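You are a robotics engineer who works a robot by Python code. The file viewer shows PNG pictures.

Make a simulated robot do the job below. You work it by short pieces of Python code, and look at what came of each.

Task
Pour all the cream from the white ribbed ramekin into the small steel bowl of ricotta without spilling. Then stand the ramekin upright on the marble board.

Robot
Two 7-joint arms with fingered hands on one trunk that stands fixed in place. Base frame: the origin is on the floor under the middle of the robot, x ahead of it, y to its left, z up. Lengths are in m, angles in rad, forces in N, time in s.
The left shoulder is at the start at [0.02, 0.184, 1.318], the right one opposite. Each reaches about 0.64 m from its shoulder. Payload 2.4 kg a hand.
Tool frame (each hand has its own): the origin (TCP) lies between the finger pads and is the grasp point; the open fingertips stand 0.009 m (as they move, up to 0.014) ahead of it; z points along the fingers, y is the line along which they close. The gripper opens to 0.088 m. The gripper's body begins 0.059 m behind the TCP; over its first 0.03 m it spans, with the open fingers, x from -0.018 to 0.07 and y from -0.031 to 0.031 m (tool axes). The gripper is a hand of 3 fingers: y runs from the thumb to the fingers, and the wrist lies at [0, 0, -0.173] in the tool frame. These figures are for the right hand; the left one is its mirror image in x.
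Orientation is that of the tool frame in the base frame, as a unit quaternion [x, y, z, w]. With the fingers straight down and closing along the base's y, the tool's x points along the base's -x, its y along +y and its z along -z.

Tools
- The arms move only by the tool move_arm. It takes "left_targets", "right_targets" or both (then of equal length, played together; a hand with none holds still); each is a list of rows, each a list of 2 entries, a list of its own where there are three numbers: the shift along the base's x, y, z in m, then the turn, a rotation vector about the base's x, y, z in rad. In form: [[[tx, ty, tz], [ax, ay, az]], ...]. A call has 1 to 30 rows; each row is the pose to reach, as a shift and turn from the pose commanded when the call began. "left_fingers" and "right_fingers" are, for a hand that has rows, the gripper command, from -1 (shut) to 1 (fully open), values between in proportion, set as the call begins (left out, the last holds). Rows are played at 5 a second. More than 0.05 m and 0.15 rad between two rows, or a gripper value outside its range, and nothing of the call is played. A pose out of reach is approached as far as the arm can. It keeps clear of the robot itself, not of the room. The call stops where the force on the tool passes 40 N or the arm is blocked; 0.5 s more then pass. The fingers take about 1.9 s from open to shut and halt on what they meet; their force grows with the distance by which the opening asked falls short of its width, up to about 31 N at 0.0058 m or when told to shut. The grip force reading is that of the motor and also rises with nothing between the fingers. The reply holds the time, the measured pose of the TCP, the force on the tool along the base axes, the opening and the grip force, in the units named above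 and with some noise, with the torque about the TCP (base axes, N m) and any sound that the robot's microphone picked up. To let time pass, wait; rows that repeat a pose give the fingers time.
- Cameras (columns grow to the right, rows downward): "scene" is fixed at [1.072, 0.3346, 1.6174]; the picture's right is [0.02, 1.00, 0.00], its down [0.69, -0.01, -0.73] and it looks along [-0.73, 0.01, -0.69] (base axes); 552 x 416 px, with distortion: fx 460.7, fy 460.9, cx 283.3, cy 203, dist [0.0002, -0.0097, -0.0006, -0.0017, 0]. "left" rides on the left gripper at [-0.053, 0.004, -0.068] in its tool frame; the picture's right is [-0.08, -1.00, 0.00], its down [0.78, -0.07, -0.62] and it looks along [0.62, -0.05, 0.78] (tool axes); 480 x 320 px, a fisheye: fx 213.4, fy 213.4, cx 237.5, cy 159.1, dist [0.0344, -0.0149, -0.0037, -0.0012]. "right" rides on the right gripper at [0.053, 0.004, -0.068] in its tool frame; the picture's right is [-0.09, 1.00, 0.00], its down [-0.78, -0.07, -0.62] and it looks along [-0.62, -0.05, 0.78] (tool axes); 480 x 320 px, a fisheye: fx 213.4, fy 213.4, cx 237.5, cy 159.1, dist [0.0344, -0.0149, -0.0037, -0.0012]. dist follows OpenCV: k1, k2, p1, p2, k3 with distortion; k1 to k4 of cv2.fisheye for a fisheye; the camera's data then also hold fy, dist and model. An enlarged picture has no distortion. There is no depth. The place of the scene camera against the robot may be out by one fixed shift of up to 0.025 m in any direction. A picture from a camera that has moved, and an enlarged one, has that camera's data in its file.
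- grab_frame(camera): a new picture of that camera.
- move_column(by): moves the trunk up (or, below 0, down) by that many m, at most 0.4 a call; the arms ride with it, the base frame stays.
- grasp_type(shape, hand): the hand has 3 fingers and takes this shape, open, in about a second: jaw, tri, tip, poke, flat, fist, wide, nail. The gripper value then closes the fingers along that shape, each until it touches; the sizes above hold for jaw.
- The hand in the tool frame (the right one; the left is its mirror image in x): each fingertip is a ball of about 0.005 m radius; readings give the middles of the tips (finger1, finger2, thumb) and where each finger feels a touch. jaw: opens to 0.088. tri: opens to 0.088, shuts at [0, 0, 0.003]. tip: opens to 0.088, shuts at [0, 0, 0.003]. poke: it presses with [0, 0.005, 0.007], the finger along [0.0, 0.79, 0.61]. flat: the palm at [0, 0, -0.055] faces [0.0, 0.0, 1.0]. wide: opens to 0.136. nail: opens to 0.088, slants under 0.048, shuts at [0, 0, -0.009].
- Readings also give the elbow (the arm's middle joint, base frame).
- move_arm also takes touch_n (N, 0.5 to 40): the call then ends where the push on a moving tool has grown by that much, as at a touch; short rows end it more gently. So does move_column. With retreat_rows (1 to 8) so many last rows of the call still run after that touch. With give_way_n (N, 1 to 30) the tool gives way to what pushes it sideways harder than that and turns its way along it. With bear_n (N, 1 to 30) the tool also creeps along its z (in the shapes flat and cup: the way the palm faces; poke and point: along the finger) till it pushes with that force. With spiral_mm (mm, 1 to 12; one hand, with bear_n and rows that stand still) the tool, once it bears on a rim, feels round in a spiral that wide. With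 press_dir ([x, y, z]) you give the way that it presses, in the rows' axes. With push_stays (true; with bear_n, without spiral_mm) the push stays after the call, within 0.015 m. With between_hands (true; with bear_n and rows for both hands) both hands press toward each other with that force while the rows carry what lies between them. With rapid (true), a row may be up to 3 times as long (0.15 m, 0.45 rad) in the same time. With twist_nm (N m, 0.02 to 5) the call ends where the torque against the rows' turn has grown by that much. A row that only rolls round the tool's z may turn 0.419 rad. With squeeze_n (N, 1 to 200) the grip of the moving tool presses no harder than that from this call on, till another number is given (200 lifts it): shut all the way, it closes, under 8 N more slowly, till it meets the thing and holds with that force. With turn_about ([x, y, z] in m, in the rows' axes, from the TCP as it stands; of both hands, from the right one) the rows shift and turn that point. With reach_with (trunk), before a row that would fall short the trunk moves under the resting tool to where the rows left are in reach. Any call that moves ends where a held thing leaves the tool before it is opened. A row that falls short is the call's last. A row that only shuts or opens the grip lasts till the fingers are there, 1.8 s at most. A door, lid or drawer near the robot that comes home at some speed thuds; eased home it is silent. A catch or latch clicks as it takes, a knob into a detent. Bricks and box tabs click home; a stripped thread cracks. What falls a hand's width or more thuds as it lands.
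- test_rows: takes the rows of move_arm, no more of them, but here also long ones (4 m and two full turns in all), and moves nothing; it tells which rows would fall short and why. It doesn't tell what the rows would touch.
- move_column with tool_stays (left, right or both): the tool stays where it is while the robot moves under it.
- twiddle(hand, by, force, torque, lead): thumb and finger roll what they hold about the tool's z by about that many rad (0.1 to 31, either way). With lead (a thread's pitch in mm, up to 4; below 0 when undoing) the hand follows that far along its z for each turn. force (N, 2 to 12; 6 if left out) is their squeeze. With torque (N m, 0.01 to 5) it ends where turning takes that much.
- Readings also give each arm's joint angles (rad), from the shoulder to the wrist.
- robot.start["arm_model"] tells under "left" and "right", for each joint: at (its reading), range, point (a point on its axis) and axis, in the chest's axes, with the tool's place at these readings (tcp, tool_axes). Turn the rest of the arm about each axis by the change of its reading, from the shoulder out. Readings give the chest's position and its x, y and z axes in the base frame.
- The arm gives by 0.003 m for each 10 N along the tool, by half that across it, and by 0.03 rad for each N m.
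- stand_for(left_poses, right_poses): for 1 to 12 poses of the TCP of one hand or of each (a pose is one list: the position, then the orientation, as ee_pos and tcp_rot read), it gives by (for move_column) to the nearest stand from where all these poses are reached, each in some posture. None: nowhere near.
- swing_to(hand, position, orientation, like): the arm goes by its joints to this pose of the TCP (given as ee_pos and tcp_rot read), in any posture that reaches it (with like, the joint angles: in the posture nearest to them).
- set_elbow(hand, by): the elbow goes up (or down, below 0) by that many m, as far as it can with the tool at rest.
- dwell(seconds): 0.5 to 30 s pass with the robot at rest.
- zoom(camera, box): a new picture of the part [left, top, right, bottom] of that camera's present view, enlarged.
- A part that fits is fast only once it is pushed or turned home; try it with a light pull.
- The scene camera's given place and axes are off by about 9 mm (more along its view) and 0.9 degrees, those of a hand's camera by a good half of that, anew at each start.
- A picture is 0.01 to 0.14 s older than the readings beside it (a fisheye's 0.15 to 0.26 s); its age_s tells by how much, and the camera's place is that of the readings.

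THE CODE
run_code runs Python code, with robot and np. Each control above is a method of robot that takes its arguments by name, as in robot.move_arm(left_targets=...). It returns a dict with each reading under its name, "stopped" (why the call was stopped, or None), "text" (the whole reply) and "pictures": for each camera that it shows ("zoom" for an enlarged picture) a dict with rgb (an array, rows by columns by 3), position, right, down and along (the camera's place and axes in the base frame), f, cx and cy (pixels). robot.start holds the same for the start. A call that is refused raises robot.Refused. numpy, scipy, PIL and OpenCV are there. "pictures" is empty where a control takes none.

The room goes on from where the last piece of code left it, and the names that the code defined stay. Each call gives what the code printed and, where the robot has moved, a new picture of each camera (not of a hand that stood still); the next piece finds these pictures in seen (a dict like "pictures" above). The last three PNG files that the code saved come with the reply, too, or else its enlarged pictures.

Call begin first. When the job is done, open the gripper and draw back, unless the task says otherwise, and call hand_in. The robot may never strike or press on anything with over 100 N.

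Request:
begin()

```text
The code runs in /workdir/runs/start0.
clock: 0.0
left_ee_pos: [0.203, 0.2541, 1.2447]
left_tcp_rot: [0.001, 1.0, 0.0, 0.0]
left_contact_force: [-0.3, -0.1, -0.2]
left_ft_torque: [0.02, 0.01, 0.0]
left_width: 0.0878
left_grasp_force: 0.1
left_shape: jaw
left_fingertips: [[-0.008, 0.0492, 0.002], [0.0079, 0.0492, 0.0033], [0.0003, -0.0502, 0.0033]]
left_joint angles: [2.957, -0.375, -0.613, 2.379, 0.538, -0.899, 0.627]
left_elbow: [0.0834, 0.1123, 1.5369]
right_ee_pos: [0.3243, 0.0364, 1.291]
right_tcp_rot: [-0.001, 1.0, 0.0, 0.0]
right_contact_force: [-0.1, 0.8, 0.5]
right_ft_torque: [-0.01, 0.0, 0.01]
right_width: 0.0879
right_grasp_force: 0.1
right_shape: jaw
right_fingertips: [[0.0088, 0.0492, 0.0041], [-0.0075, 0.0484, 0.0045], [-0.0006, -0.0503, 0.0032]]
right_joint angles: [2.517, -0.175, 0.799, 1.267, -0.339, -1.321, -0.724]
right_elbow: [0.1704, -0.122, 1.4938]
trunk travel left (down, up): [-0.531, 0.299]
chest position: [0.0007, 0.0012, 1.3185]
chest axes: [[1.0, 0.0, -0.0002], [0.0, 1.0, -0.0001], [0.0002, 0.0001, 1.0]]
at 0 s; pictures: scene, right, left
```

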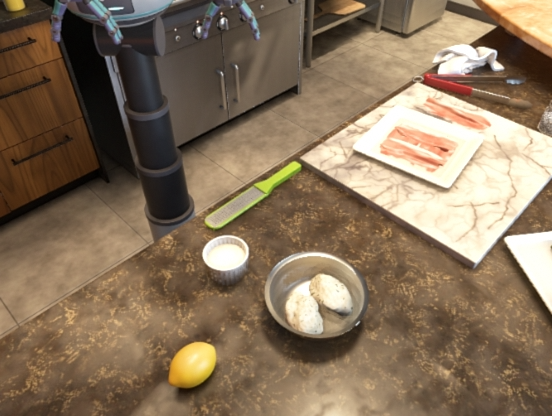

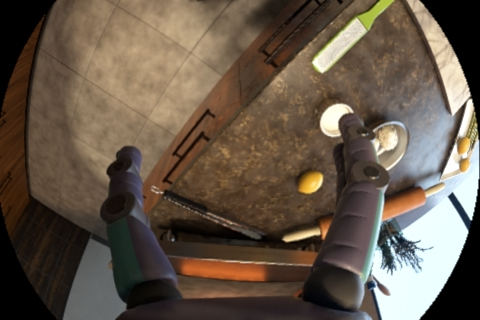

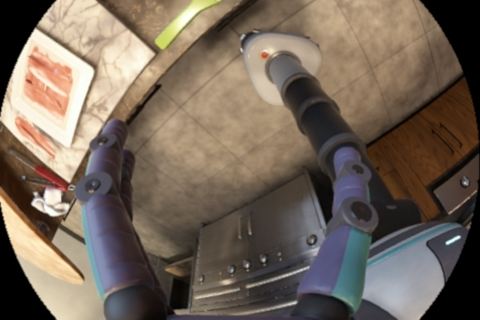

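```python
import json
print(robot.start.keys())
for k,v in robot.start['pictures'].items():
    print(k,{a:(b if a!='rgb' else b.shape) for a,b in v.items()})
print(robot.start['arm_model'])
r=robot.zoom(camera='scene',box=[180,200,400,360])
print({a:(b if a!='rgb' else b.shape) for a,b in r['pictures']['zoom'].items()})
r2=robot.zoom(camera='scene',box=[290,60,552,280])
```

```text
dict_keys(['stopped', 'text', 'clock', 'left_ee_pos', 'left_tcp_rot', 'left_contact_force', 'left_ft_torque', 'left_width', 'left_grasp_force', 'left_shape', 'left_fingertips', 'left_joint angles', 'left_elbow', 'right_ee_pos', 'right_tcp_rot', 'right_contact_force', 'right_ft_torque', 'right_width', 'right_grasp_force', 'right_shape', 'right_fingertips', 'right_joint angles', 'right_elbow', 'trunk travel left (down, up)', 'chest position', 'chest axes', 'pictures', 'arm_model'])
scene {'position': array([1.072 , 0.3346, 1.6174]), 'right': array([0.017 , 0.9999, 0.    ]), 'down': array([ 0.6862, -0.0117, -0.7273]), 'along': array([-0.7272,  0.0124, -0.6863]), 'f': 460.7, 'cx': 283.3, 'cy': 203.0, 'fy': 460.9, 'dist': array([ 0.0002, -0.0097, -0.0006, -0.0017,  0.    ]), 'model': 'radial', 'age_s': 0.084, 'rgb': (416, 552, 3)}
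right {'position': array([0.2706, 0.0407, 1.3607]), 'right': array([ 0.0856,  0.9963, -0.001 ]), 'down': array([ 0.7808, -0.0665,  0.6213]), 'along': array([ 0.619 , -0.054 , -0.7836]), 'f': 213.4, 'cx': 237.5, 'cy': 159.1, 'fy': 213.4, 'dist': array([ 0.0344, -0.0149, -0.0037, -0.0012]), 'model': 'fisheye', 'age_s': 0.21, 'rgb': (320, 480, 3)}
left {'position': array([0.2549, 0.2591, 1.3121]), 'right': array([ 8.480e-02, -9.964e-01, -6.000e-04]), 'down': array([-0.7798, -0.0668,  0.6225]), 'along': array([-0.6203, -0.0523, -0.7826]), 'f': 213.4, 'cx': 237.5, 'cy': 159.1, 'fy': 213.4, 'dist': array([ 0.0344, -0.0149, -0.0037, -0.0012]), 'model': 'fisheye', 'age_s': 0.208, 'rgb': (320, 480, 3)}
{'left': {'at': [2.95676, -0.37472, -0.61226, 2.37976, 0.53686, -0.89832, 0.62588], 'range': [[-1.15192, 2.96706], [-0.40143, 2.56563], [-2.56563, 2.56563], [0.03491, 2.51327], [-2.86234, 2.86234], [-2.00713, 2.00713], [-3.00197, 3.00197]], 'point': [[0.0197, 0.1231, 0.0002], [0.0197, 0.1842, 0.0002], [0.032, 0.158, 0.0659], [0.0827, 0.1107, 0.2205], [0.1342, 0.159, 0.1941], [0.203, 0.2542, 0.1006], [0.203, 0.2542, 0.0456]], 'axis': [[0.0, -1.0, -0.0001], [-0.983, 0.0, 0.1836], [-0.1709, 0.3661, -0.9147], [-0.5099, 0.7616, 0.4001], [-0.4583, -0.6341, 0.6228], [0.8105, -0.5858, 0.0001], [-0.0002, -0.0001, 1.0]], 'slides': [False, False, False, False, False, False, False], 'tcp': [0.203, 0.2542, -0.0725], 'tool_axes': [[-1.0, 0.0, -0.0002], [0.0, 1.0, 0.0001], [0.0002, 0.0001, -1.0]]}, 'right': {'at': [2.51676, -0.17383, 0.79919, 1.26676, -0.3379, -1.32156, -0.72449], 'range': [[-1.15192, 2.96706], [-0.40143, 2.56563], [-2.56563, 2.56563], [0.03491, 2.51327], [-2.86234, 2.86234], [-2.00713, 2.00713], [-3.00197, 3.00197]], 'point': [[0.0197, -0.1233, 0.0002], [0.0197, -0.1844, 0.0002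], [0.0611, -0.172, 0.0576], [0.1704, -0.1245, 0.178], [0.2264, -0.0745, 0.1846], [0.3229, 0.0344, 0.1477], [0.3229, 0.0345, 0.0927]], 'axis': [[0.0, -1.0, -0.0001], [0.8112, 0.0, -0.5847], [0.5759, 0.1729, 0.799], [-0.652, 0.6867, 0.3214], [0.6429, 0.7255, -0.2457], [0.7484, -0.6633, 0.0], [0.0007, 0.0007, -1.0]], 'slides': [False, False, False, False, False, False, False], 'tcp': [0.323, 0.0346, -0.0253], 'tool_axes': [[-1.0, 0.0008, -0.0007], [0.0008, 1.0, 0.0007], [0.0007, 0.0007, -1.0]]}}
{'position': array([1.072 , 0.3346, 1.6174]), 'right': array([0.017 , 0.9999, 0.    ]), 'down': array([ 0.6862, -0.0117, -0.7273]), 'along': array([-0.7272,  0.0124, -0.6863]), 'f': 1154.8, 'cx': 258.5, 'cy': 15.2, 'age_s': 0.084, 'rgb': (417, 552, 3)}
at 0 s; pictures: 002_zoom.png, 003_zoom.png
```

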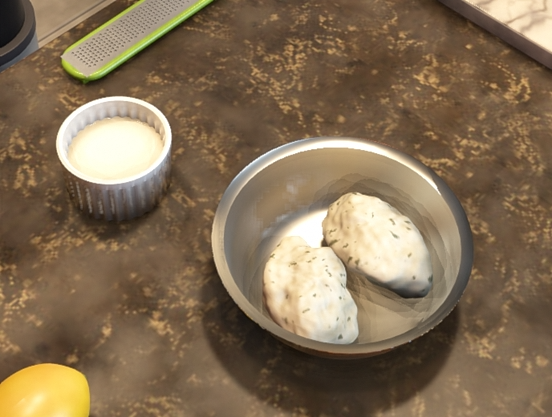

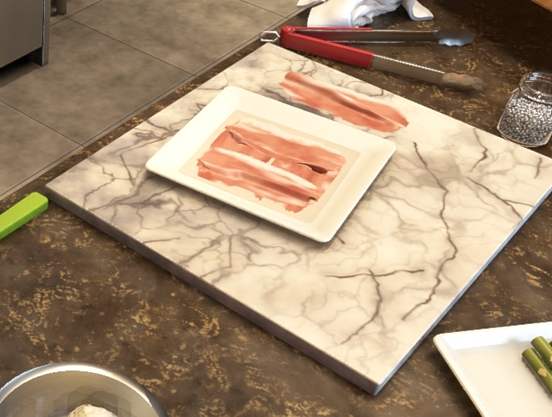

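```python
import cv2
from PIL import Image
from scipy.spatial.transform import Rotation as R
def ray(cam,u,v):
    f=cam['f']; fy=cam.get('fy',f)
    K=np.array([[f,0,cam['cx']],[0,fy,cam['cy']],[0,0,1.]])
    m=cam.get('model')
    pt=np.array([[[u,v]]],float)
    if m=='fisheye':
        xd=(u-cam['cx'])/f; yd=(v-cam['cy'])/fy; td=np.hypot(xd,yd); k=cam['dist']; t=td
        for _ in range(20):
            g=t*(1+k[0]*t**2+k[1]*t**4+k[2]*t**6+k[3]*t**8)-td
            dg=1+3*k[0]*t**2+5*k[1]*t**4+7*k[2]*t**6+9*k[3]*t**8
            t-=g/dg
        d=np.array([np.sin(t)*xd/max(td,1e-9),np.sin(t)*yd/max(td,1e-9),np.cos(t)])
    elif m=='radial':
        x,y=cv2.undistortPoints(pt,K,np.array(cam['dist'])).ravel(); d=np.array([x,y,1])
    else:
        d=np.array([(u-cam['cx'])/f,(v-cam['cy'])/fy,1])
    w=d[0]*np.array(cam['right'])+d[1]*np.array(cam['down'])+d[2]*np.array(cam['along'])
    return np.array(cam['position']),w/np.linalg.norm(w)
def proj(cam,P):
    P=np.atleast_2d(P)-np.array(cam['position'])
    X=P@np.array(cam['right']);Y=P@np.array(cam['down']);Z=P@np.array(cam['along'])
    f=cam['f']; fy=cam.get('fy',f); m=cam.get('model')
    if m=='fisheye':
        r=np.hypot(X,Y); t=np.arctan2(r,Z); k=cam['dist']
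        td=t*(1+k[0]*t**2+k[1]*t**4+k[2]*t**6+k[3]*t**8)
        x=td*X/np.maximum(r,1e-9); y=td*Y/np.maximum(r,1e-9)
    else:
        x=X/Z;y=Y/Z
        if m=='radial':
            k1,k2,p1,p2,k3=cam['dist']; r2=x*x+y*y; s=1+k1*r2+k2*r2**2+k3*r2**3
            x,y=x*s+2*p1*x*y+p2*(r2+2*x*x), y*s+p1*(r2+2*y*y)+2*p2*x*y
    return np.c_[cam['cx']+f*x,cam['cy']+fy*y]
def onz(cam,u,v,z):
    o,d=ray(cam,u,v); return o+d*(z-o[2])/d[2]
def tri(*obs):
    A=np.zeros((3,3));b=np.zeros(3);rs=[]
    for cam,u,v in obs:
        o,d=ray(cam,u,v);M=np.eye(3)-np.outer(d,d);A+=M;b+=M@o;rs.append((o,M))
    p=np.linalg.solve(A,b)
    return p,[float(np.linalg.norm(M@(p-o))) for o,M in rs]
np.set_printoptions(precision=4,suppress=True)
S0=robot.start['pictures']
print('ramekin',tri((S0['scene'],225.5,252.5),(S0['right'],336.5,120)))
print('lemon',tri((S0['scene'],192,364),(S0['right'],310,182)))
print('grater end',tri((S0['scene'],209,224),(S0['right'],316,68)),tri((S0['scene'],209,224),(S0['left'],160,46)))
for n in ['right','left']:
    Image.fromarray(S0[n]['rgb']).resize((1440,960),Image.LANCZOS).save(n+'.png')
```

```text
ramekin (array([0.4995, 0.2406, 0.9542]), [0.006000163377249932, 0.006000163377249856])
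lemon (array([0.7125, 0.2054, 0.935 ]), [0.009001993960692841, 0.009001993960692784])
grater end (array([0.3893, 0.1936, 0.9175]), [0.005012885439797839, 0.005012885439797846]) (array([0.2691, 0.2805, 0.9091]), [0.1324988775719977, 0.13249887757199755])
at 0 s; pictures: right.png, left.png
```

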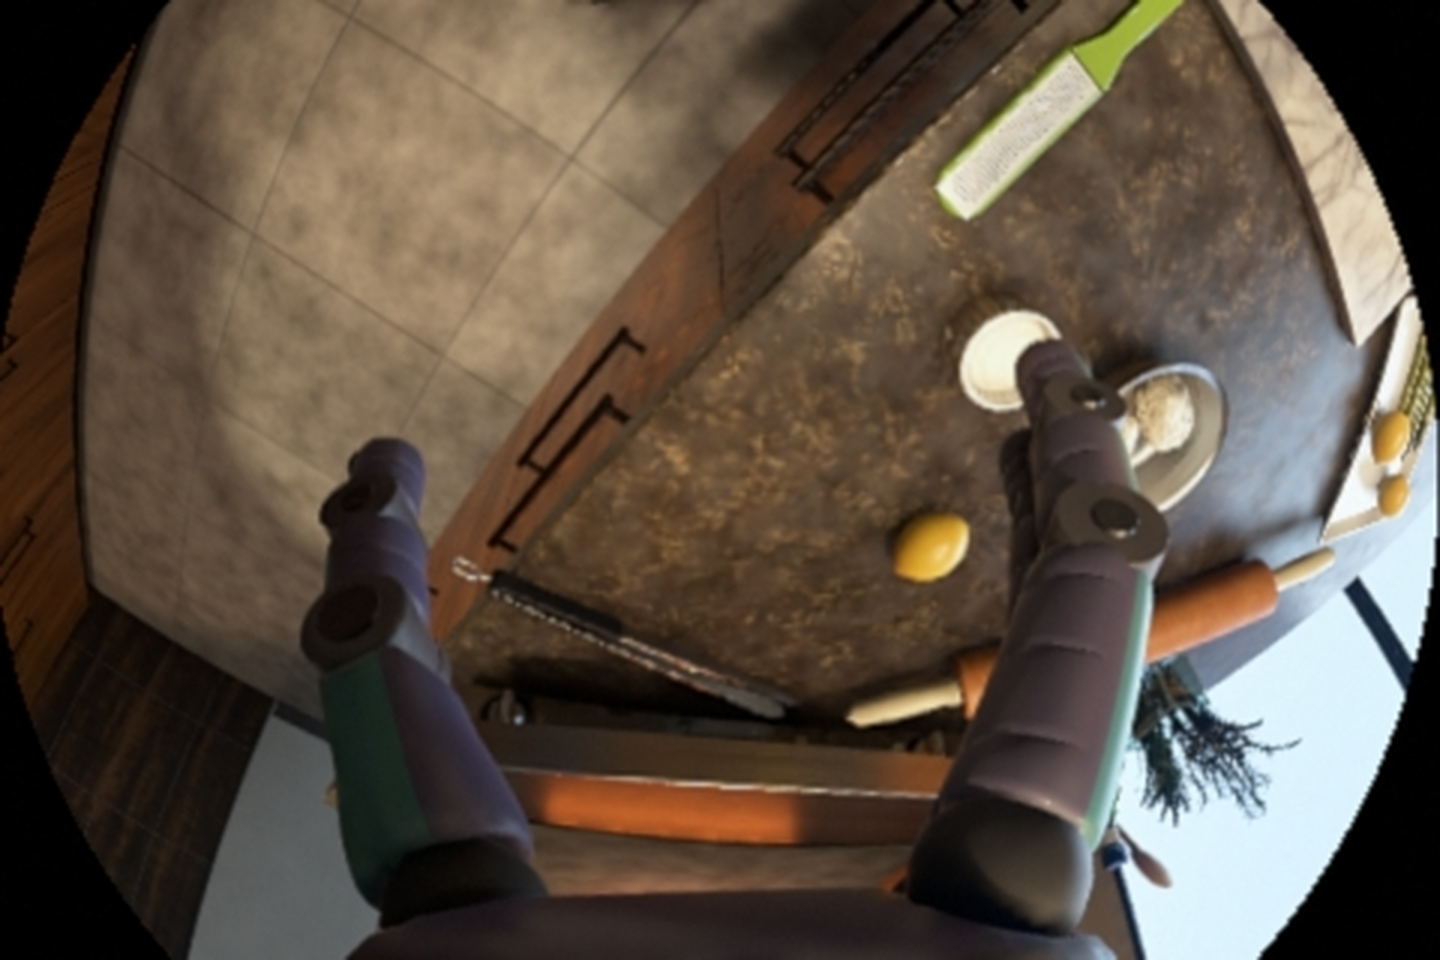

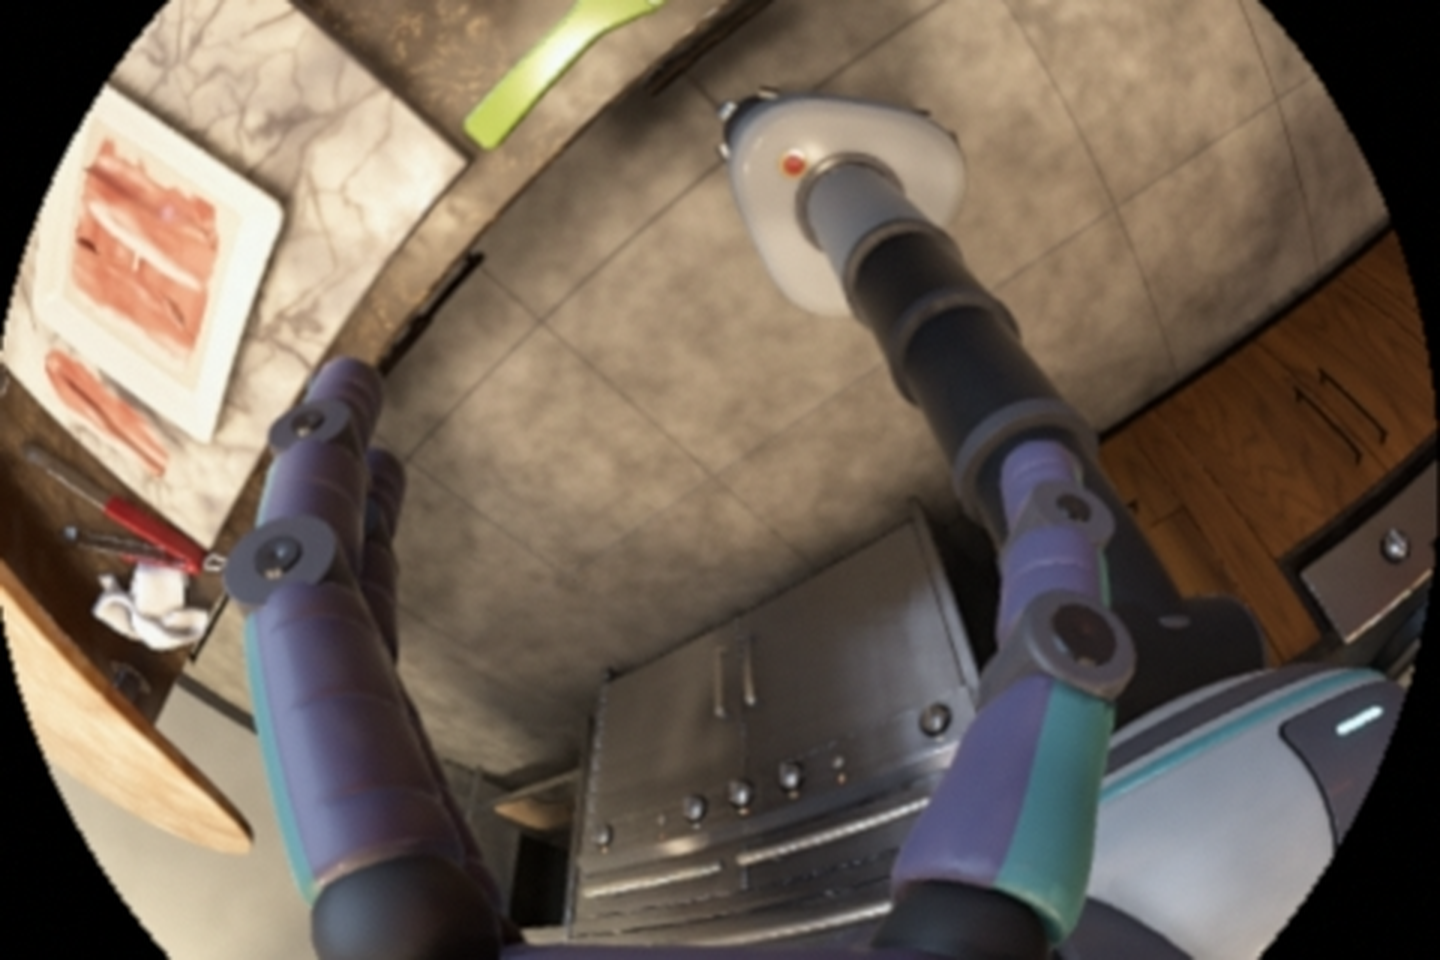

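```python
sc=S0['scene']
for n,(u,v,z) in dict(ram=(225.5,252.5,.955),ramL=(202.5,254,.955),ramR=(249,251,.955),bowlL=(264.5,296,.965),bowlR=(368,296,.965),bowlT=(314,251.5,.965),bowlB=(320,338,.965),b1=(301,157,.925),b2=(475,264,.925),b3=(417,82,.925),b4=(552,172,.925),plate1=(353,148,.94),plate2=(447,187,.94),plate3=(484,136,.94),plate4=(396,106,.94),wplate=(504,237,.93),lemon=(192,364,.935),gr1=(209,224,.915),gr2=(298,165,.915),e1=(0,340,.91),e2=(190,221,.91)).items():
    print(n,onz(sc,u,v,z))
print(tri((sc,301,157),(S0['left'],156.5,53.5)))
print(tri((sc,353,148),(S0['left'],94,68)))
print(tri((sc,475,264),(S0['right'],452,114)))
```

```text
ram [0.5038 0.2356 0.955 ]
ramL [0.5068 0.1928 0.955 ]
ramR [0.5009 0.2796 0.955 ]
bowlL [0.6104 0.3106 0.965 ]
bowlR [0.6136 0.4866 0.965 ]
bowlT [0.5129 0.4012 0.965 ]
bowlB [0.6915 0.399  0.965 ]
b1 [0.175  0.3933 0.925 ]
b2 [0.5156 0.7132 0.925 ]
b3 [-0.1897  0.7626  0.925 ]
b4 [0.2427 0.985  0.925 ]
plate1 [0.1607 0.5213 0.94  ]
plate2 [0.3087 0.7125 0.94  ]
plate3 [0.1156 0.8607 0.94  ]
plate4 [-0.0302  0.6647  0.94  ]
wplate [0.4514 0.7915 0.93  ]
lemon [0.7159 0.197  0.935 ]
gr1 [0.3899 0.1889 0.915 ]
gr2 [0.1937 0.3854 0.915 ]
e1 [ 0.654  -0.1397  0.91  ]
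e2 [0.3754 0.1462 0.91  ]
(array([0.1827, 0.3953, 0.9325]), [0.0029007885472979306, 0.0029007885472977697])
(array([0.1675, 0.5227, 0.9486]), [0.004217367774821466, 0.004217367774821774])
(array([0.4972, 0.7275, 0.9097]), [0.006186207722326391, 0.006186207722326429])
at 0 s; pictures: none, as the robot has not moved
```

```python
from scipy.optimize import least_squares
AM=robot.start['arm_model']
def fk(hand,q,chestz=1.3185):
    m=AM[hand]; Rm=np.eye(3); t=np.zeros(3); pts=[]
    for i in range(7):
        p=np.array(m['point'][i]); a=np.array(m['axis'][i]); a=a/np.linalg.norm(a)
        pts.append(Rm@p+t)
        Ri=R.from_rotvec(a*(q[i]-m['at'][i])).as_matrix()
        t=Rm@(p-Ri@p)+t; Rm=Rm@Ri
    c=np.array([0,0,chestz])
    return Rm@np.array(m['tcp'])+t+c, Rm@np.array(m['tool_axes']).T, np.array(pts)+c
def ik(hand,pos,Rt,chestz,q0,w=1e-3):
    rg=np.array(AM[hand]['range'])
    def f(q):
        p,Rm,_=fk(hand,q,chestz)
        return np.r_[p-pos,0.2*R.from_matrix(Rm@Rt.T).as_rotvec(),w*(q-q0)]
    s=least_squares(f,np.clip(q0,rg[:,0]+.03,rg[:,1]-.03),bounds=(rg[:,0]+.02,rg[:,1]-.02))
    return s.x,np.linalg.norm(s.fun[:6])
def Rside(az,pitch):
    # left hand, camera on top; az, pitch (down) in deg
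    return (R.from_euler('z',az,degrees=True)*R.from_euler('y',-(90-pitch),degrees=True)*R.from_quat([0,1,0,0])).as_matrix()
print(Rside(0,25))
rng=np.random.default_rng(0)
for cz in [1.12,1.2]:
  sols=[]
  for k in range(14):
    rg=np.array(AM['left']['range']); q0=rng.uniform(rg[:,0],rg[:,1])
    q,e=ik('left',np.array([0.5,0.24,0.94]),Rside(5,25),cz,q0,1e-4)
    if e<1e-3: print(cz,q.round(2),fk('left',q,cz)[2][3].round(3))
```

```text
[[-0.4226  0.      0.9063]
 [ 0.      1.      0.    ]
 [-0.9063  0.     -0.4226]]
1.12 [ 2.06  0.03 -0.14  1.7  -0.07  0.77  1.72] [0.243 0.196 1.209]
1.12 [1.63 0.87 1.05 1.7  0.13 0.81 0.27] [0.192 0.352 1.117]
1.12 [ 0.65  0.73  2.45  1.7   0.15  0.93 -0.68] [0.151 0.332 0.983]
1.12 [ 0.61 -0.38 -2.54  1.7  -0.05  1.01 -2.21] [0.167 0.109 0.946]
1.12 [1.88 0.71 0.64 1.7  0.09 0.78 0.62] [0.209 0.328 1.158]
1.12 [2.05 0.34 0.16 1.7  0.   0.76 1.25] [0.233 0.259 1.203]
1.2 [ 0.48  0.58  2.55  1.47 -0.06  0.69 -0.68] [0.135 0.302 1.025]
1.2 [ 1.56 -0.37 -0.71  1.47  0.05  0.85  2.36] [0.248 0.113 1.179]
1.2 [ 0.53 -0.38 -2.43  1.47  0.12  0.73 -2.4 ] [0.153 0.112 1.014]
1.2 [ 1.39  0.75  1.03  1.47 -0.13  0.77  0.53] [0.205 0.33  1.153]
1.2 [ 0.51  0.61  2.48  1.47 -0.07  0.69 -0.61] [0.138 0.308 1.031]
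1.2 [ 1.74  0.   -0.17  1.47 -0.03  0.86  1.77] [0.26  0.189 1.216]
1.2 [ 0.61  0.69  2.28  1.47 -0.09  0.7  -0.41] [0.146 0.322 1.049]
1.2 [ 0.95  0.81  1.72  1.47 -0.12  0.73  0.03] [0.171 0.34  1.097]
1.2 [ 1.62  0.57  0.59  1.47 -0.12  0.81  0.91] [0.229 0.302 1.188]
at 0 s; pictures: none, as the robot has not moved
```

```python
last={'r':robot.start}
def show(r,hand='left'):
    last['r']=r
    ks=['clock',hand+'_ee_pos',hand+'_tcp_rot',hand+'_contact_force',hand+'_ft_torque',hand+'_width',hand+'_grasp_force',hand+'_joint angles',hand+'_elbow','chest position']
    print('stopped:',r['stopped'],'|',{k.replace(hand+'_',''):r.get(k) for k in ks})
    return r
def line(d,rv=(0,0,0),step=0.03,astep=0.1,n=None):
    d=np.array(d,float);rv=np.array(rv,float)
    if n is None: n=max(1,int(np.ceil(max(np.linalg.norm(d)/step,np.linalg.norm(rv)/astep))))
    return [[(d*(i+1)/n).tolist(),(rv*(i+1)/n).tolist()] for i in range(n)]
r=show(robot.move_arm(right_targets=line([0.02,-0.14,0])),'right')
P=np.array([0.44,0.27,1.2]);Rt=Rside(5,30)
q,e=ik('left',P,Rt,1.3185,np.array([1.4,0.8,1.05,1.7,0,0.8,0.4]));print(q,e,fk('left',q)[2][3])
r=show(robot.swing_to(hand='left',position=P.tolist(),orientation=R.from_matrix(Rt).as_quat().tolist(),like=q.tolist()))
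print(r['text'])
```

```text
stopped: None | {'clock': 1.6, 'ee_pos': [0.3427, -0.104, 1.2897], 'tcp_rot': [0.0, 1.0, 0.001, 0.0], 'contact_force': [-0.6, -0.1, 0.1], 'ft_torque': [0.01, 0.03, 0.02], 'width': 0.0879, 'grasp_force': 0.1, 'joint angles': [2.606, 0.22, 0.609, 1.573, -0.487, -1.251, -0.942], 'elbow': [0.1594, -0.2216, 1.5113], 'chest position': [0.0007, 0.0014, 1.3185]}
[ 1.8496  1.2005  1.1018  2.0585  0.4806  0.898  -0.1233] 1.1730093245167355e-05 [0.127  0.3988 1.3371]
stopped: None | {'clock': 4.8, 'ee_pos': [0.4412, 0.2707, 1.1995], 'tcp_rot': [-0.039, 0.866, 0.021, 0.498], 'contact_force': [0.7, 0.5, -0.7], 'ft_torque': [0.0, 0.01, 0.02], 'width': 0.0878, 'grasp_force': 0.0, 'joint angles': [1.813, 1.204, 1.131, 2.054, 0.473, 0.899, -0.126], 'elbow': [0.1283, 0.4014, 1.3372], 'chest position': [0.0002, -0.0003, 1.3229]}
clock: 4.8
left_ee_pos: [0.4412, 0.2707, 1.1995]
left_tcp_rot: [-0.039, 0.866, 0.021, 0.498]
left_contact_force: [0.7, 0.5, -0.7]
left_ft_torque: [0.0, 0.01, 0.02]
left_width: 0.0878
left_grasp_force: 0.0
left_shape: jaw
left_fingertips: [[-0.008, 0.0492, 0.002], [0.0079, 0.0492, 0.0033], [0.0003, -0.0502, 0.0033]]
left_joint angles: [1.813, 1.204, 1.131, 2.054, 0.473, 0.899, -0.126]
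left_elbow: [0.1283, 0.4014, 1.3372]
right_ee_pos: [0.3429, -0.1041, 1.2892]
right_tcp_rot: [-0.001, 1.0, 0.0, 0.0]
right_contact_force: [0.7, -0.2, 0.2]
right_ft_torque: [0.02, -0.02, 0.02]
right_width: 0.0879
right_grasp_force: 0.0
right_shape: jaw
right_fingertips: [[0.0088, 0.0492, 0.0041], [-0.0075, 0.0484, 0.0045], [-0.0006, -0.0503, 0.0032]]
right_joint angles: [2.595, 0.223, 0.611, 1.585, -0.499, -1.237, -0.932]
right_elbow: [0.1623, -0.2236, 1.5122]
trunk travel left (down, up): [-0.531, 0.299]
chest position: [0.0002, -0.0003, 1.3229]
chest axes: [[1.0, 0.0, -0.0003], [0.0, 1.0, 0.0], [0.0003, 0.0, 1.0]]
at 5 s; pictures: scene, right, left
```

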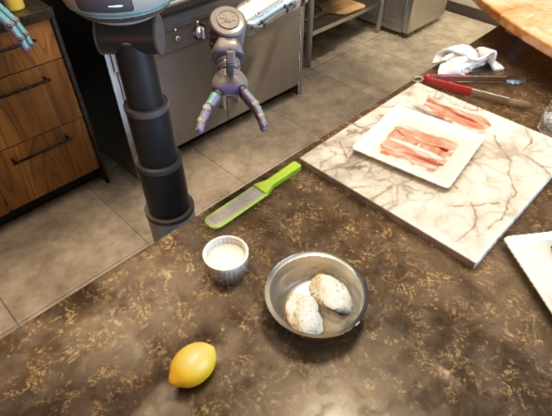

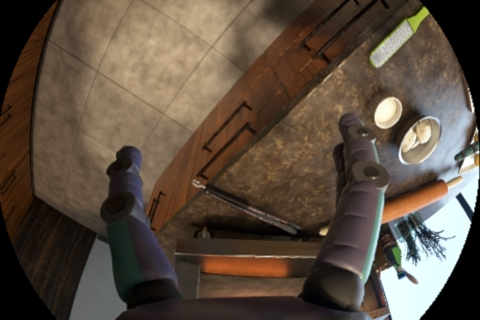

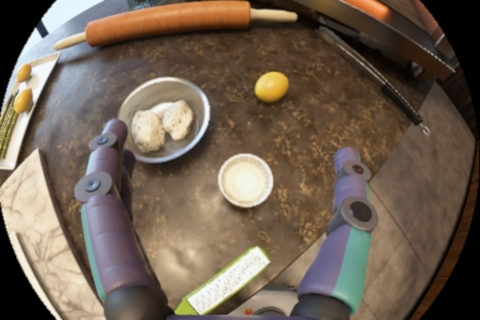

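```python
V={}
V['A']=dict(seen)
zA=robot.zoom(camera='left',box=[110,60,310,220])['pictures']['zoom']
Image.fromarray(zA['rgb']).resize((zA['rgb'].shape[1]*2,zA['rgb'].shape[0]*2),Image.LANCZOS).save('zA.png')
r=show(robot.grasp_type(shape='wide',hand='left'));print(r['left_fingertips'])
r=show(robot.move_column(by=-0.13))
robot.dwell(seconds=0.6)
zB=robot.zoom(camera='left',box=[60,20,360,250])['pictures']['zoom']
Image.fromarray(zB['rgb']).resize((zB['rgb'].shape[1]*2,zB['rgb'].shape[0]*2),Image.LANCZOS).save('zB.png')
for z in (zA,zB): print({a:(b if a!='rgb' else b.shape) for a,b in z.items()})
```

```text
stopped: None | {'clock': 5.7, 'ee_pos': [0.4412, 0.2703, 1.1996], 'tcp_rot': [-0.038, 0.866, 0.019, 0.498], 'contact_force': [0.3, -0.1, -0.2], 'ft_torque': [0.01, -0.03, 0.01], 'width': 0.1322, 'grasp_force': 0.1, 'joint angles': [1.815, 1.203, 1.131, 2.054, 0.473, 0.899, -0.126], 'elbow': [0.1276, 0.3994, 1.337], 'chest position': [0.0001, -0.0003, 1.3229]}
[[-0.0079, 0.0708, -0.0099], [0.008, 0.0701, -0.0103], [-0.0002, -0.074, -0.0144]]
stopped: None | {'clock': 7.8, 'ee_pos': [0.44, 0.2704, 1.0697], 'tcp_rot': [-0.039, 0.866, 0.021, 0.499], 'contact_force': [0.0, 0.6, 0.1], 'ft_torque': [-0.01, 0.0, 0.0], 'width': 0.1358, 'grasp_force': 0.0, 'joint angles': [1.822, 1.204, 1.122, 2.058, 0.473, 0.897, -0.124], 'elbow': [0.1263, 0.3975, 1.2098], 'chest position': [0.0002, -0.0005, 1.1922]}
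{'position': array([0.4068, 0.2732, 1.2774]), 'right': array([ 0.1309, -0.9884,  0.076 ]), 'down': array([-0.9198, -0.1497, -0.3628]), 'along': array([ 0.3699, -0.0224, -0.9288]), 'f': 433.1, 'cx': 316.0, 'cy': 291.1, 'age_s': 0.208, 'rgb': (480, 480, 3)}
{'position': array([0.4045, 0.2727, 1.1482]), 'right': array([ 0.1281, -0.9889,  0.0759]), 'down': array([-0.9203, -0.1471, -0.3623]), 'along': array([ 0.3695, -0.0234, -0.929 ]), 'f': 227.5, 'cx': 306.8, 'cy': 292.0, 'age_s': 0.181, 'rgb': (480, 480, 3)}
at 8 s; pictures: scene, right, left, zA.png, zB.png
```

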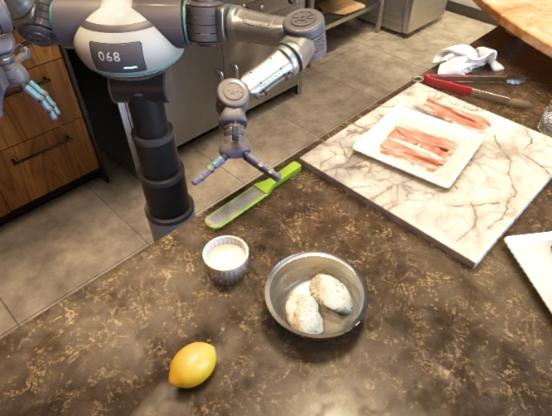

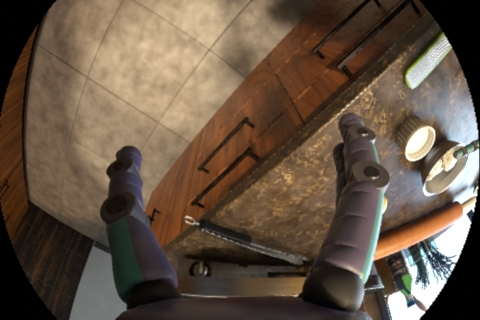

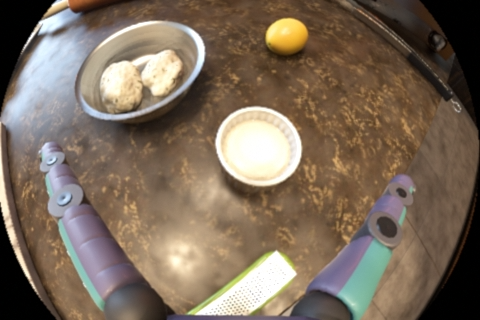

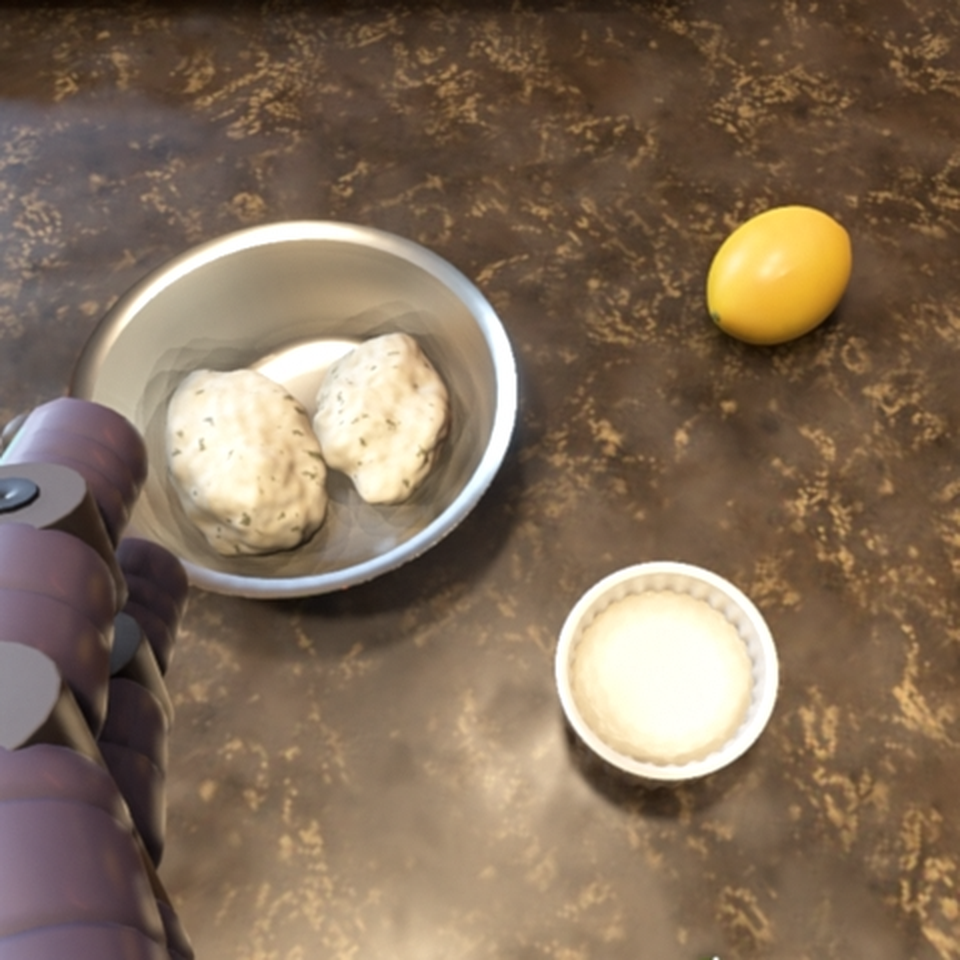

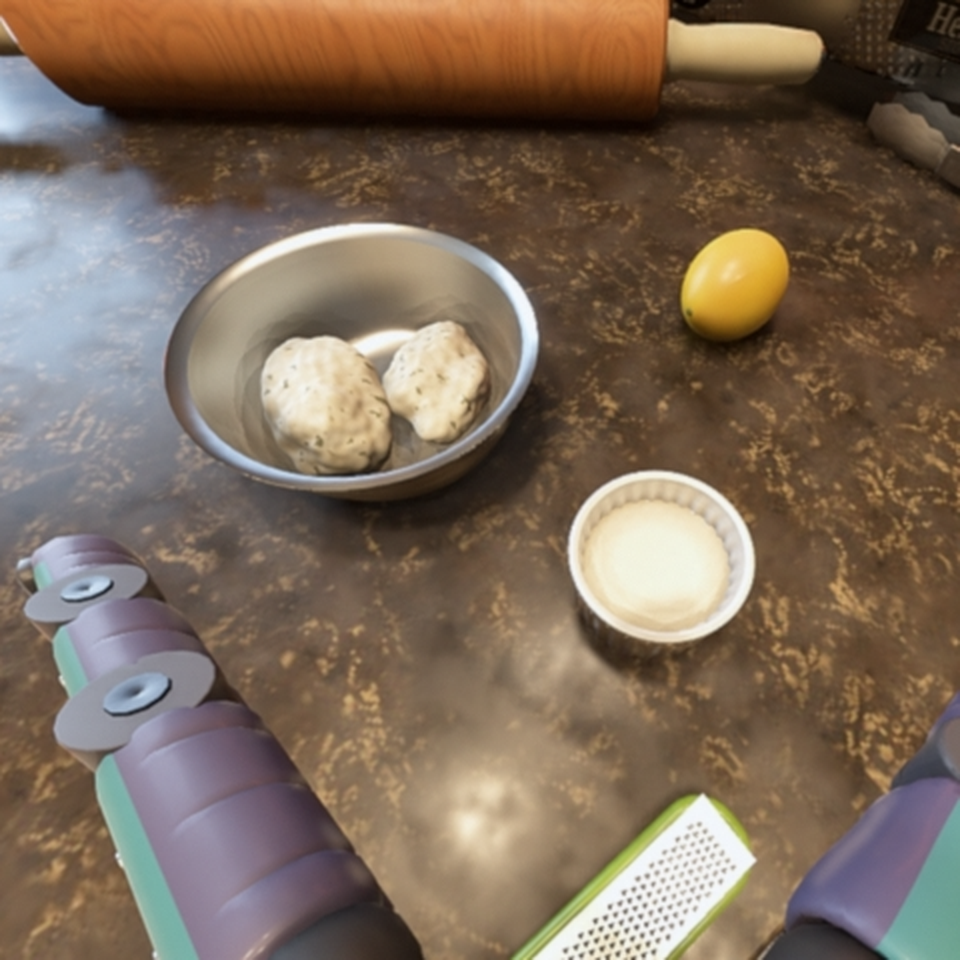

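```python
V['B']=dict(seen)
from scipy.ndimage import map_coordinates, gaussian_filter
def circ(c,n=120):
    a=np.linspace(0,2*np.pi,n,endpoint=False)
    return np.c_[c[0]+c[3]*np.cos(a),c[1]+c[3]*np.sin(a),np.full(n,c[2])]
def fitc(obs,c0,fixz=None):
    def f(c):
        out=[]
        for cam,pts in obs:
            for u,v in pts:
                p=onz(cam,u,v,c[2]); out.append((np.hypot(p[0]-c[0],p[1]-c[1])-c[3])/np.linalg.norm(p-cam['position'])*cam['f'])
        if fixz is not None: out.append(1e4*(c[2]-fixz))
        return out
    s=least_squares(f,c0,loss='soft_l1',f_scale=0.5); return s.x,np.abs(s.fun).mean()
def edges(cam,c,w=4,sign=-1,n=60):
    g=gaussian_filter(cam['rgb'].astype(float).mean(2),0.7)
    p=proj(cam,circ(c,n)); c2=np.array(c)+[0,0,0,0.002]; p2=proj(cam,circ(c2,n)); out=[]
    for a,b in zip(p,p2):
        d=(b-a)/np.linalg.norm(b-a); s=np.arange(-w,w,0.2); q=a+np.outer(s,d)
        v=map_coordinates(g,[q[:,1],q[:,0]],order=3); dv=np.gradient(v)
        k=np.argmax(sign*dv) if sign else np.argmax(abs(dv)); out.append(q[k])
    return np.array(out)
def overlay(cam,circles,name,s=2,pts=None):
    im=cv2.resize(np.ascontiguousarray(cam['rgb']),None,fx=s,fy=s,interpolation=cv2.INTER_CUBIC)
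    for c in circles:
        for u,v in proj(cam,circ(c,60) if np.ndim(c)==1 else c):
            cv2.circle(im,(int((u+.5)*s),int((v+.5)*s)),1,(255,0,0),-1)
    if pts is not None:
        for u,v in proj(cam,pts): cv2.circle(im,(int((u+.5)*s),int((v+.5)*s)),3,(0,255,0),-1)
    Image.fromarray(im).save(name)
h=lambda L:[(u/2-.25,v/2-.25) for u,v in L]
cr,e=fitc([(zA,h([(556,668),(778,675),(665,562),(668,779)])),(zB,h([(568,552),(755,562),(655,470),(670,642)]))],[.5,.24,.955,.043]);print(cr,e)
cr,e=fitc([(z,edges(z,cr)) for z in (zA,zB)],cr);print(cr,e)
cb,e=fitc([(zA,h([(310,221),(518,385),(265,597),(70,390),(450,530),(450,268)])),(zB,h([(372,223),(539,345),(345,491),(165,370),(480,445),(230,265),(220,460)]))],[.6,.4,.965,.088]);print(cb,e)
overlay(zB,[cr,cb],'o1.png')
zs=robot.zoom(camera='scene',box=[180,200,400,360])['pictures']['zoom']
overlay(zs,[cr,cb],'o2.png')
```

```text
[0.5021 0.2476 0.9581 0.0432] 0.7536406292047527
[0.5026 0.2477 0.9567 0.0436] 0.633497817749831
[0.589  0.412  0.9692 0.0891] 0.8999533664537928
at 8 s; pictures: o1.png, o2.png
```

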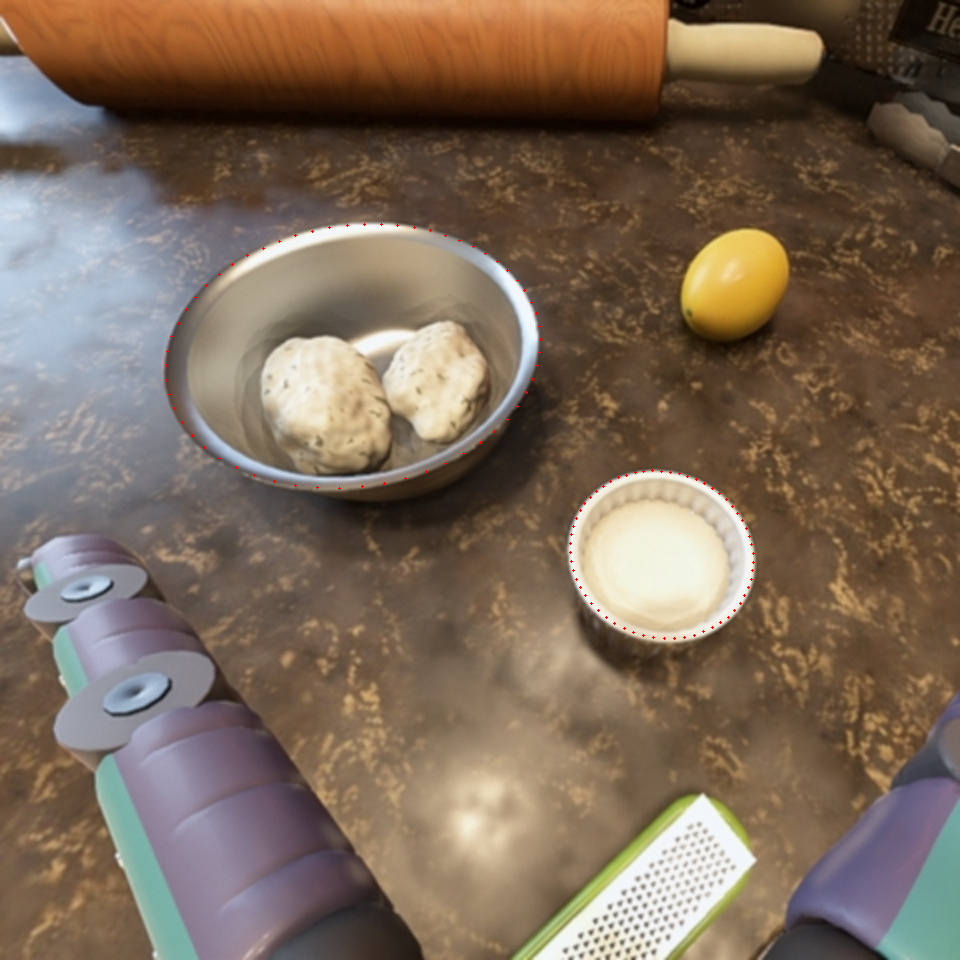

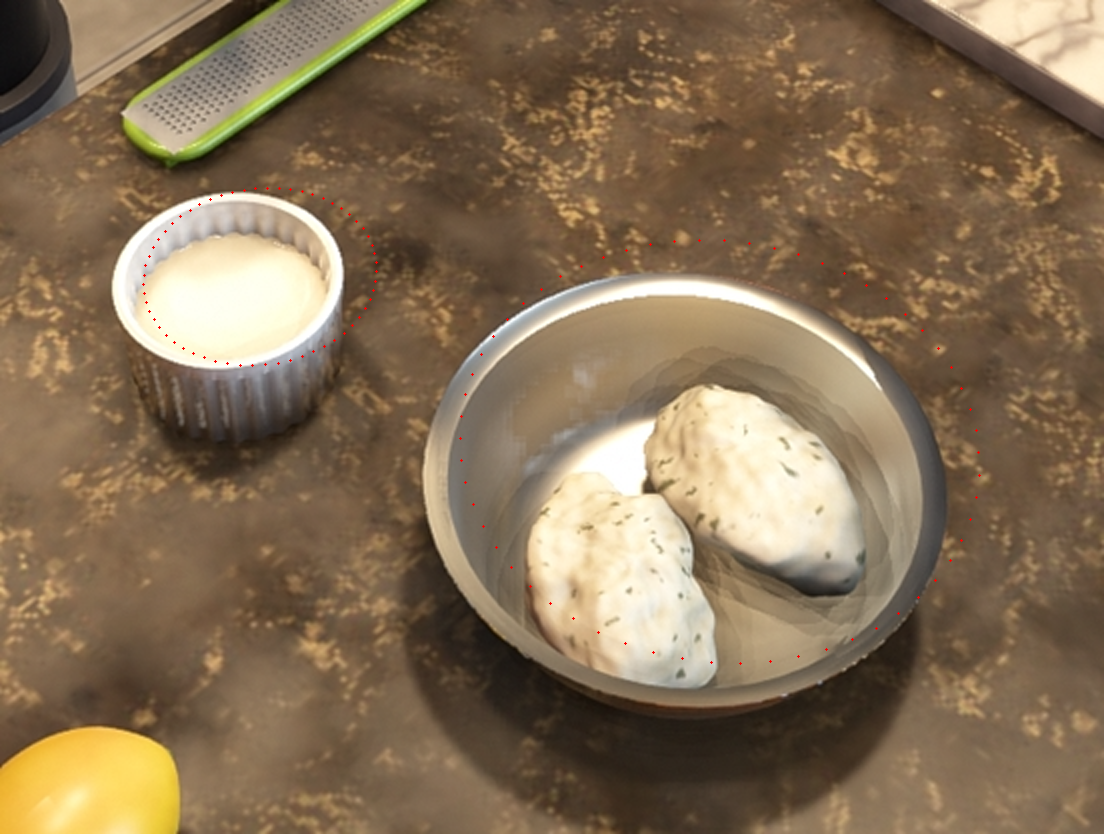

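```python
def pose(hand='left'):
    r=last['r']; return np.array(r[hand+'_ee_pos']),R.from_quat(r[hand+'_tcp_rot']).as_matrix()
def goto(P,Rt=None,hand='left',step=0.03,astep=0.1,hold=0,n=None,**kw):
    p,Rc=pose(hand)
    rv=np.zeros(3) if Rt is None else R.from_matrix(Rt@Rc.T).as_rotvec()
    rows=line(np.array(P)-p,rv,step,astep,n); rows+= [rows[-1]]*hold
    return show(robot.move_arm(**{hand+'_targets':rows},**kw),hand)
views=[]
def snap(name):
    r=robot.dwell(seconds=0.6); last['r']=r
    z=robot.zoom(camera='left',box=[110,20,370,280])['pictures']['zoom']
    f=robot.grab_frame(camera='left')['pictures']['left']
    views.append(dict(name=name,z=z,f=f,pose=pose()))
    return z
snap('B')
for nm,P,Rt in [('C',[0.42,0.18,1.10],Rside(35,25)),('D',[0.50,0.38,1.12],Rside(0,35)),('E',[0.42,0.52,1.13],Rside(45,30)),('F',[0.46,0.34,1.12],Rside(-15,40))]:
    goto(P,Rt); z=snap(nm)
Image.fromarray(np.vstack([np.hstack([v['z']['rgb'] for v in views[1:3]]),np.hstack([v['z']['rgb'] for v in views[3:5]])])).save('m.png')
```

```text
stopped: None | {'clock': 10.7, 'ee_pos': [0.4203, 0.1787, 1.1003], 'tcp_rot': [-0.254, 0.803, 0.166, 0.513], 'contact_force': [0.4, 1.3, -0.2], 'ft_torque': [-0.02, -0.03, 0.0], 'width': 0.1358, 'grasp_force': 0.0, 'joint angles': [1.77, 0.578, 1.26, 2.018, 0.621, 1.855, 0.428], 'elbow': [0.2319, 0.2961, 1.2263], 'chest position': [0.0002, -0.0005, 1.1922]}
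stopped: None | {'clock': 13.3, 'ee_pos': [0.5004, 0.3817, 1.1204], 'tcp_rot': [-0.003, 0.887, -0.002, 0.462], 'contact_force': [1.0, -0.2, -0.2], 'ft_torque': [-0.01, 0.02, 0.02], 'width': 0.1358, 'grasp_force': 0.1, 'joint angles': [1.941, 1.143, 1.162, 1.339, 1.499, 0.599, -1.276], 'elbow': [0.136, 0.3915, 1.2239], 'chest position': [0.0003, -0.0003, 1.1884]}
stopped: None | {'clock': 15.8, 'ee_pos': [0.4208, 0.5197, 1.1289], 'tcp_rot': [-0.332, 0.798, 0.192, 0.464], 'contact_force': [0.0, -0.1, -0.2], 'ft_torque': [-0.02, -0.01, -0.01], 'width': 0.1358, 'grasp_force': 0.1, 'joint angles': [2.054, 1.353, 1.091, 1.491, 0.731, 1.004, -0.374], 'elbow': [0.093, 0.4151, 1.2123], 'chest position': [0.0003, -0.0002, 1.1884]}
stopped: None | {'clock': 19.1, 'ee_pos': [0.4596, 0.3389, 1.1208], 'tcp_rot': [0.119, 0.897, -0.056, 0.422], 'contact_force': [-0.5, 0.6, 0.4], 'ft_torque': [0.01, 0.0, 0.05], 'width': 0.1358, 'grasp_force': 0.0, 'joint angles': [2.059, 1.258, 1.119, 1.541, 1.733, 0.714, -1.593], 'elbow': [0.1101, 0.4067, 1.222], 'chest position': [0.0003, -0.0002, 1.1884]}
at 20 s; pictures: scene, left, m.png
```

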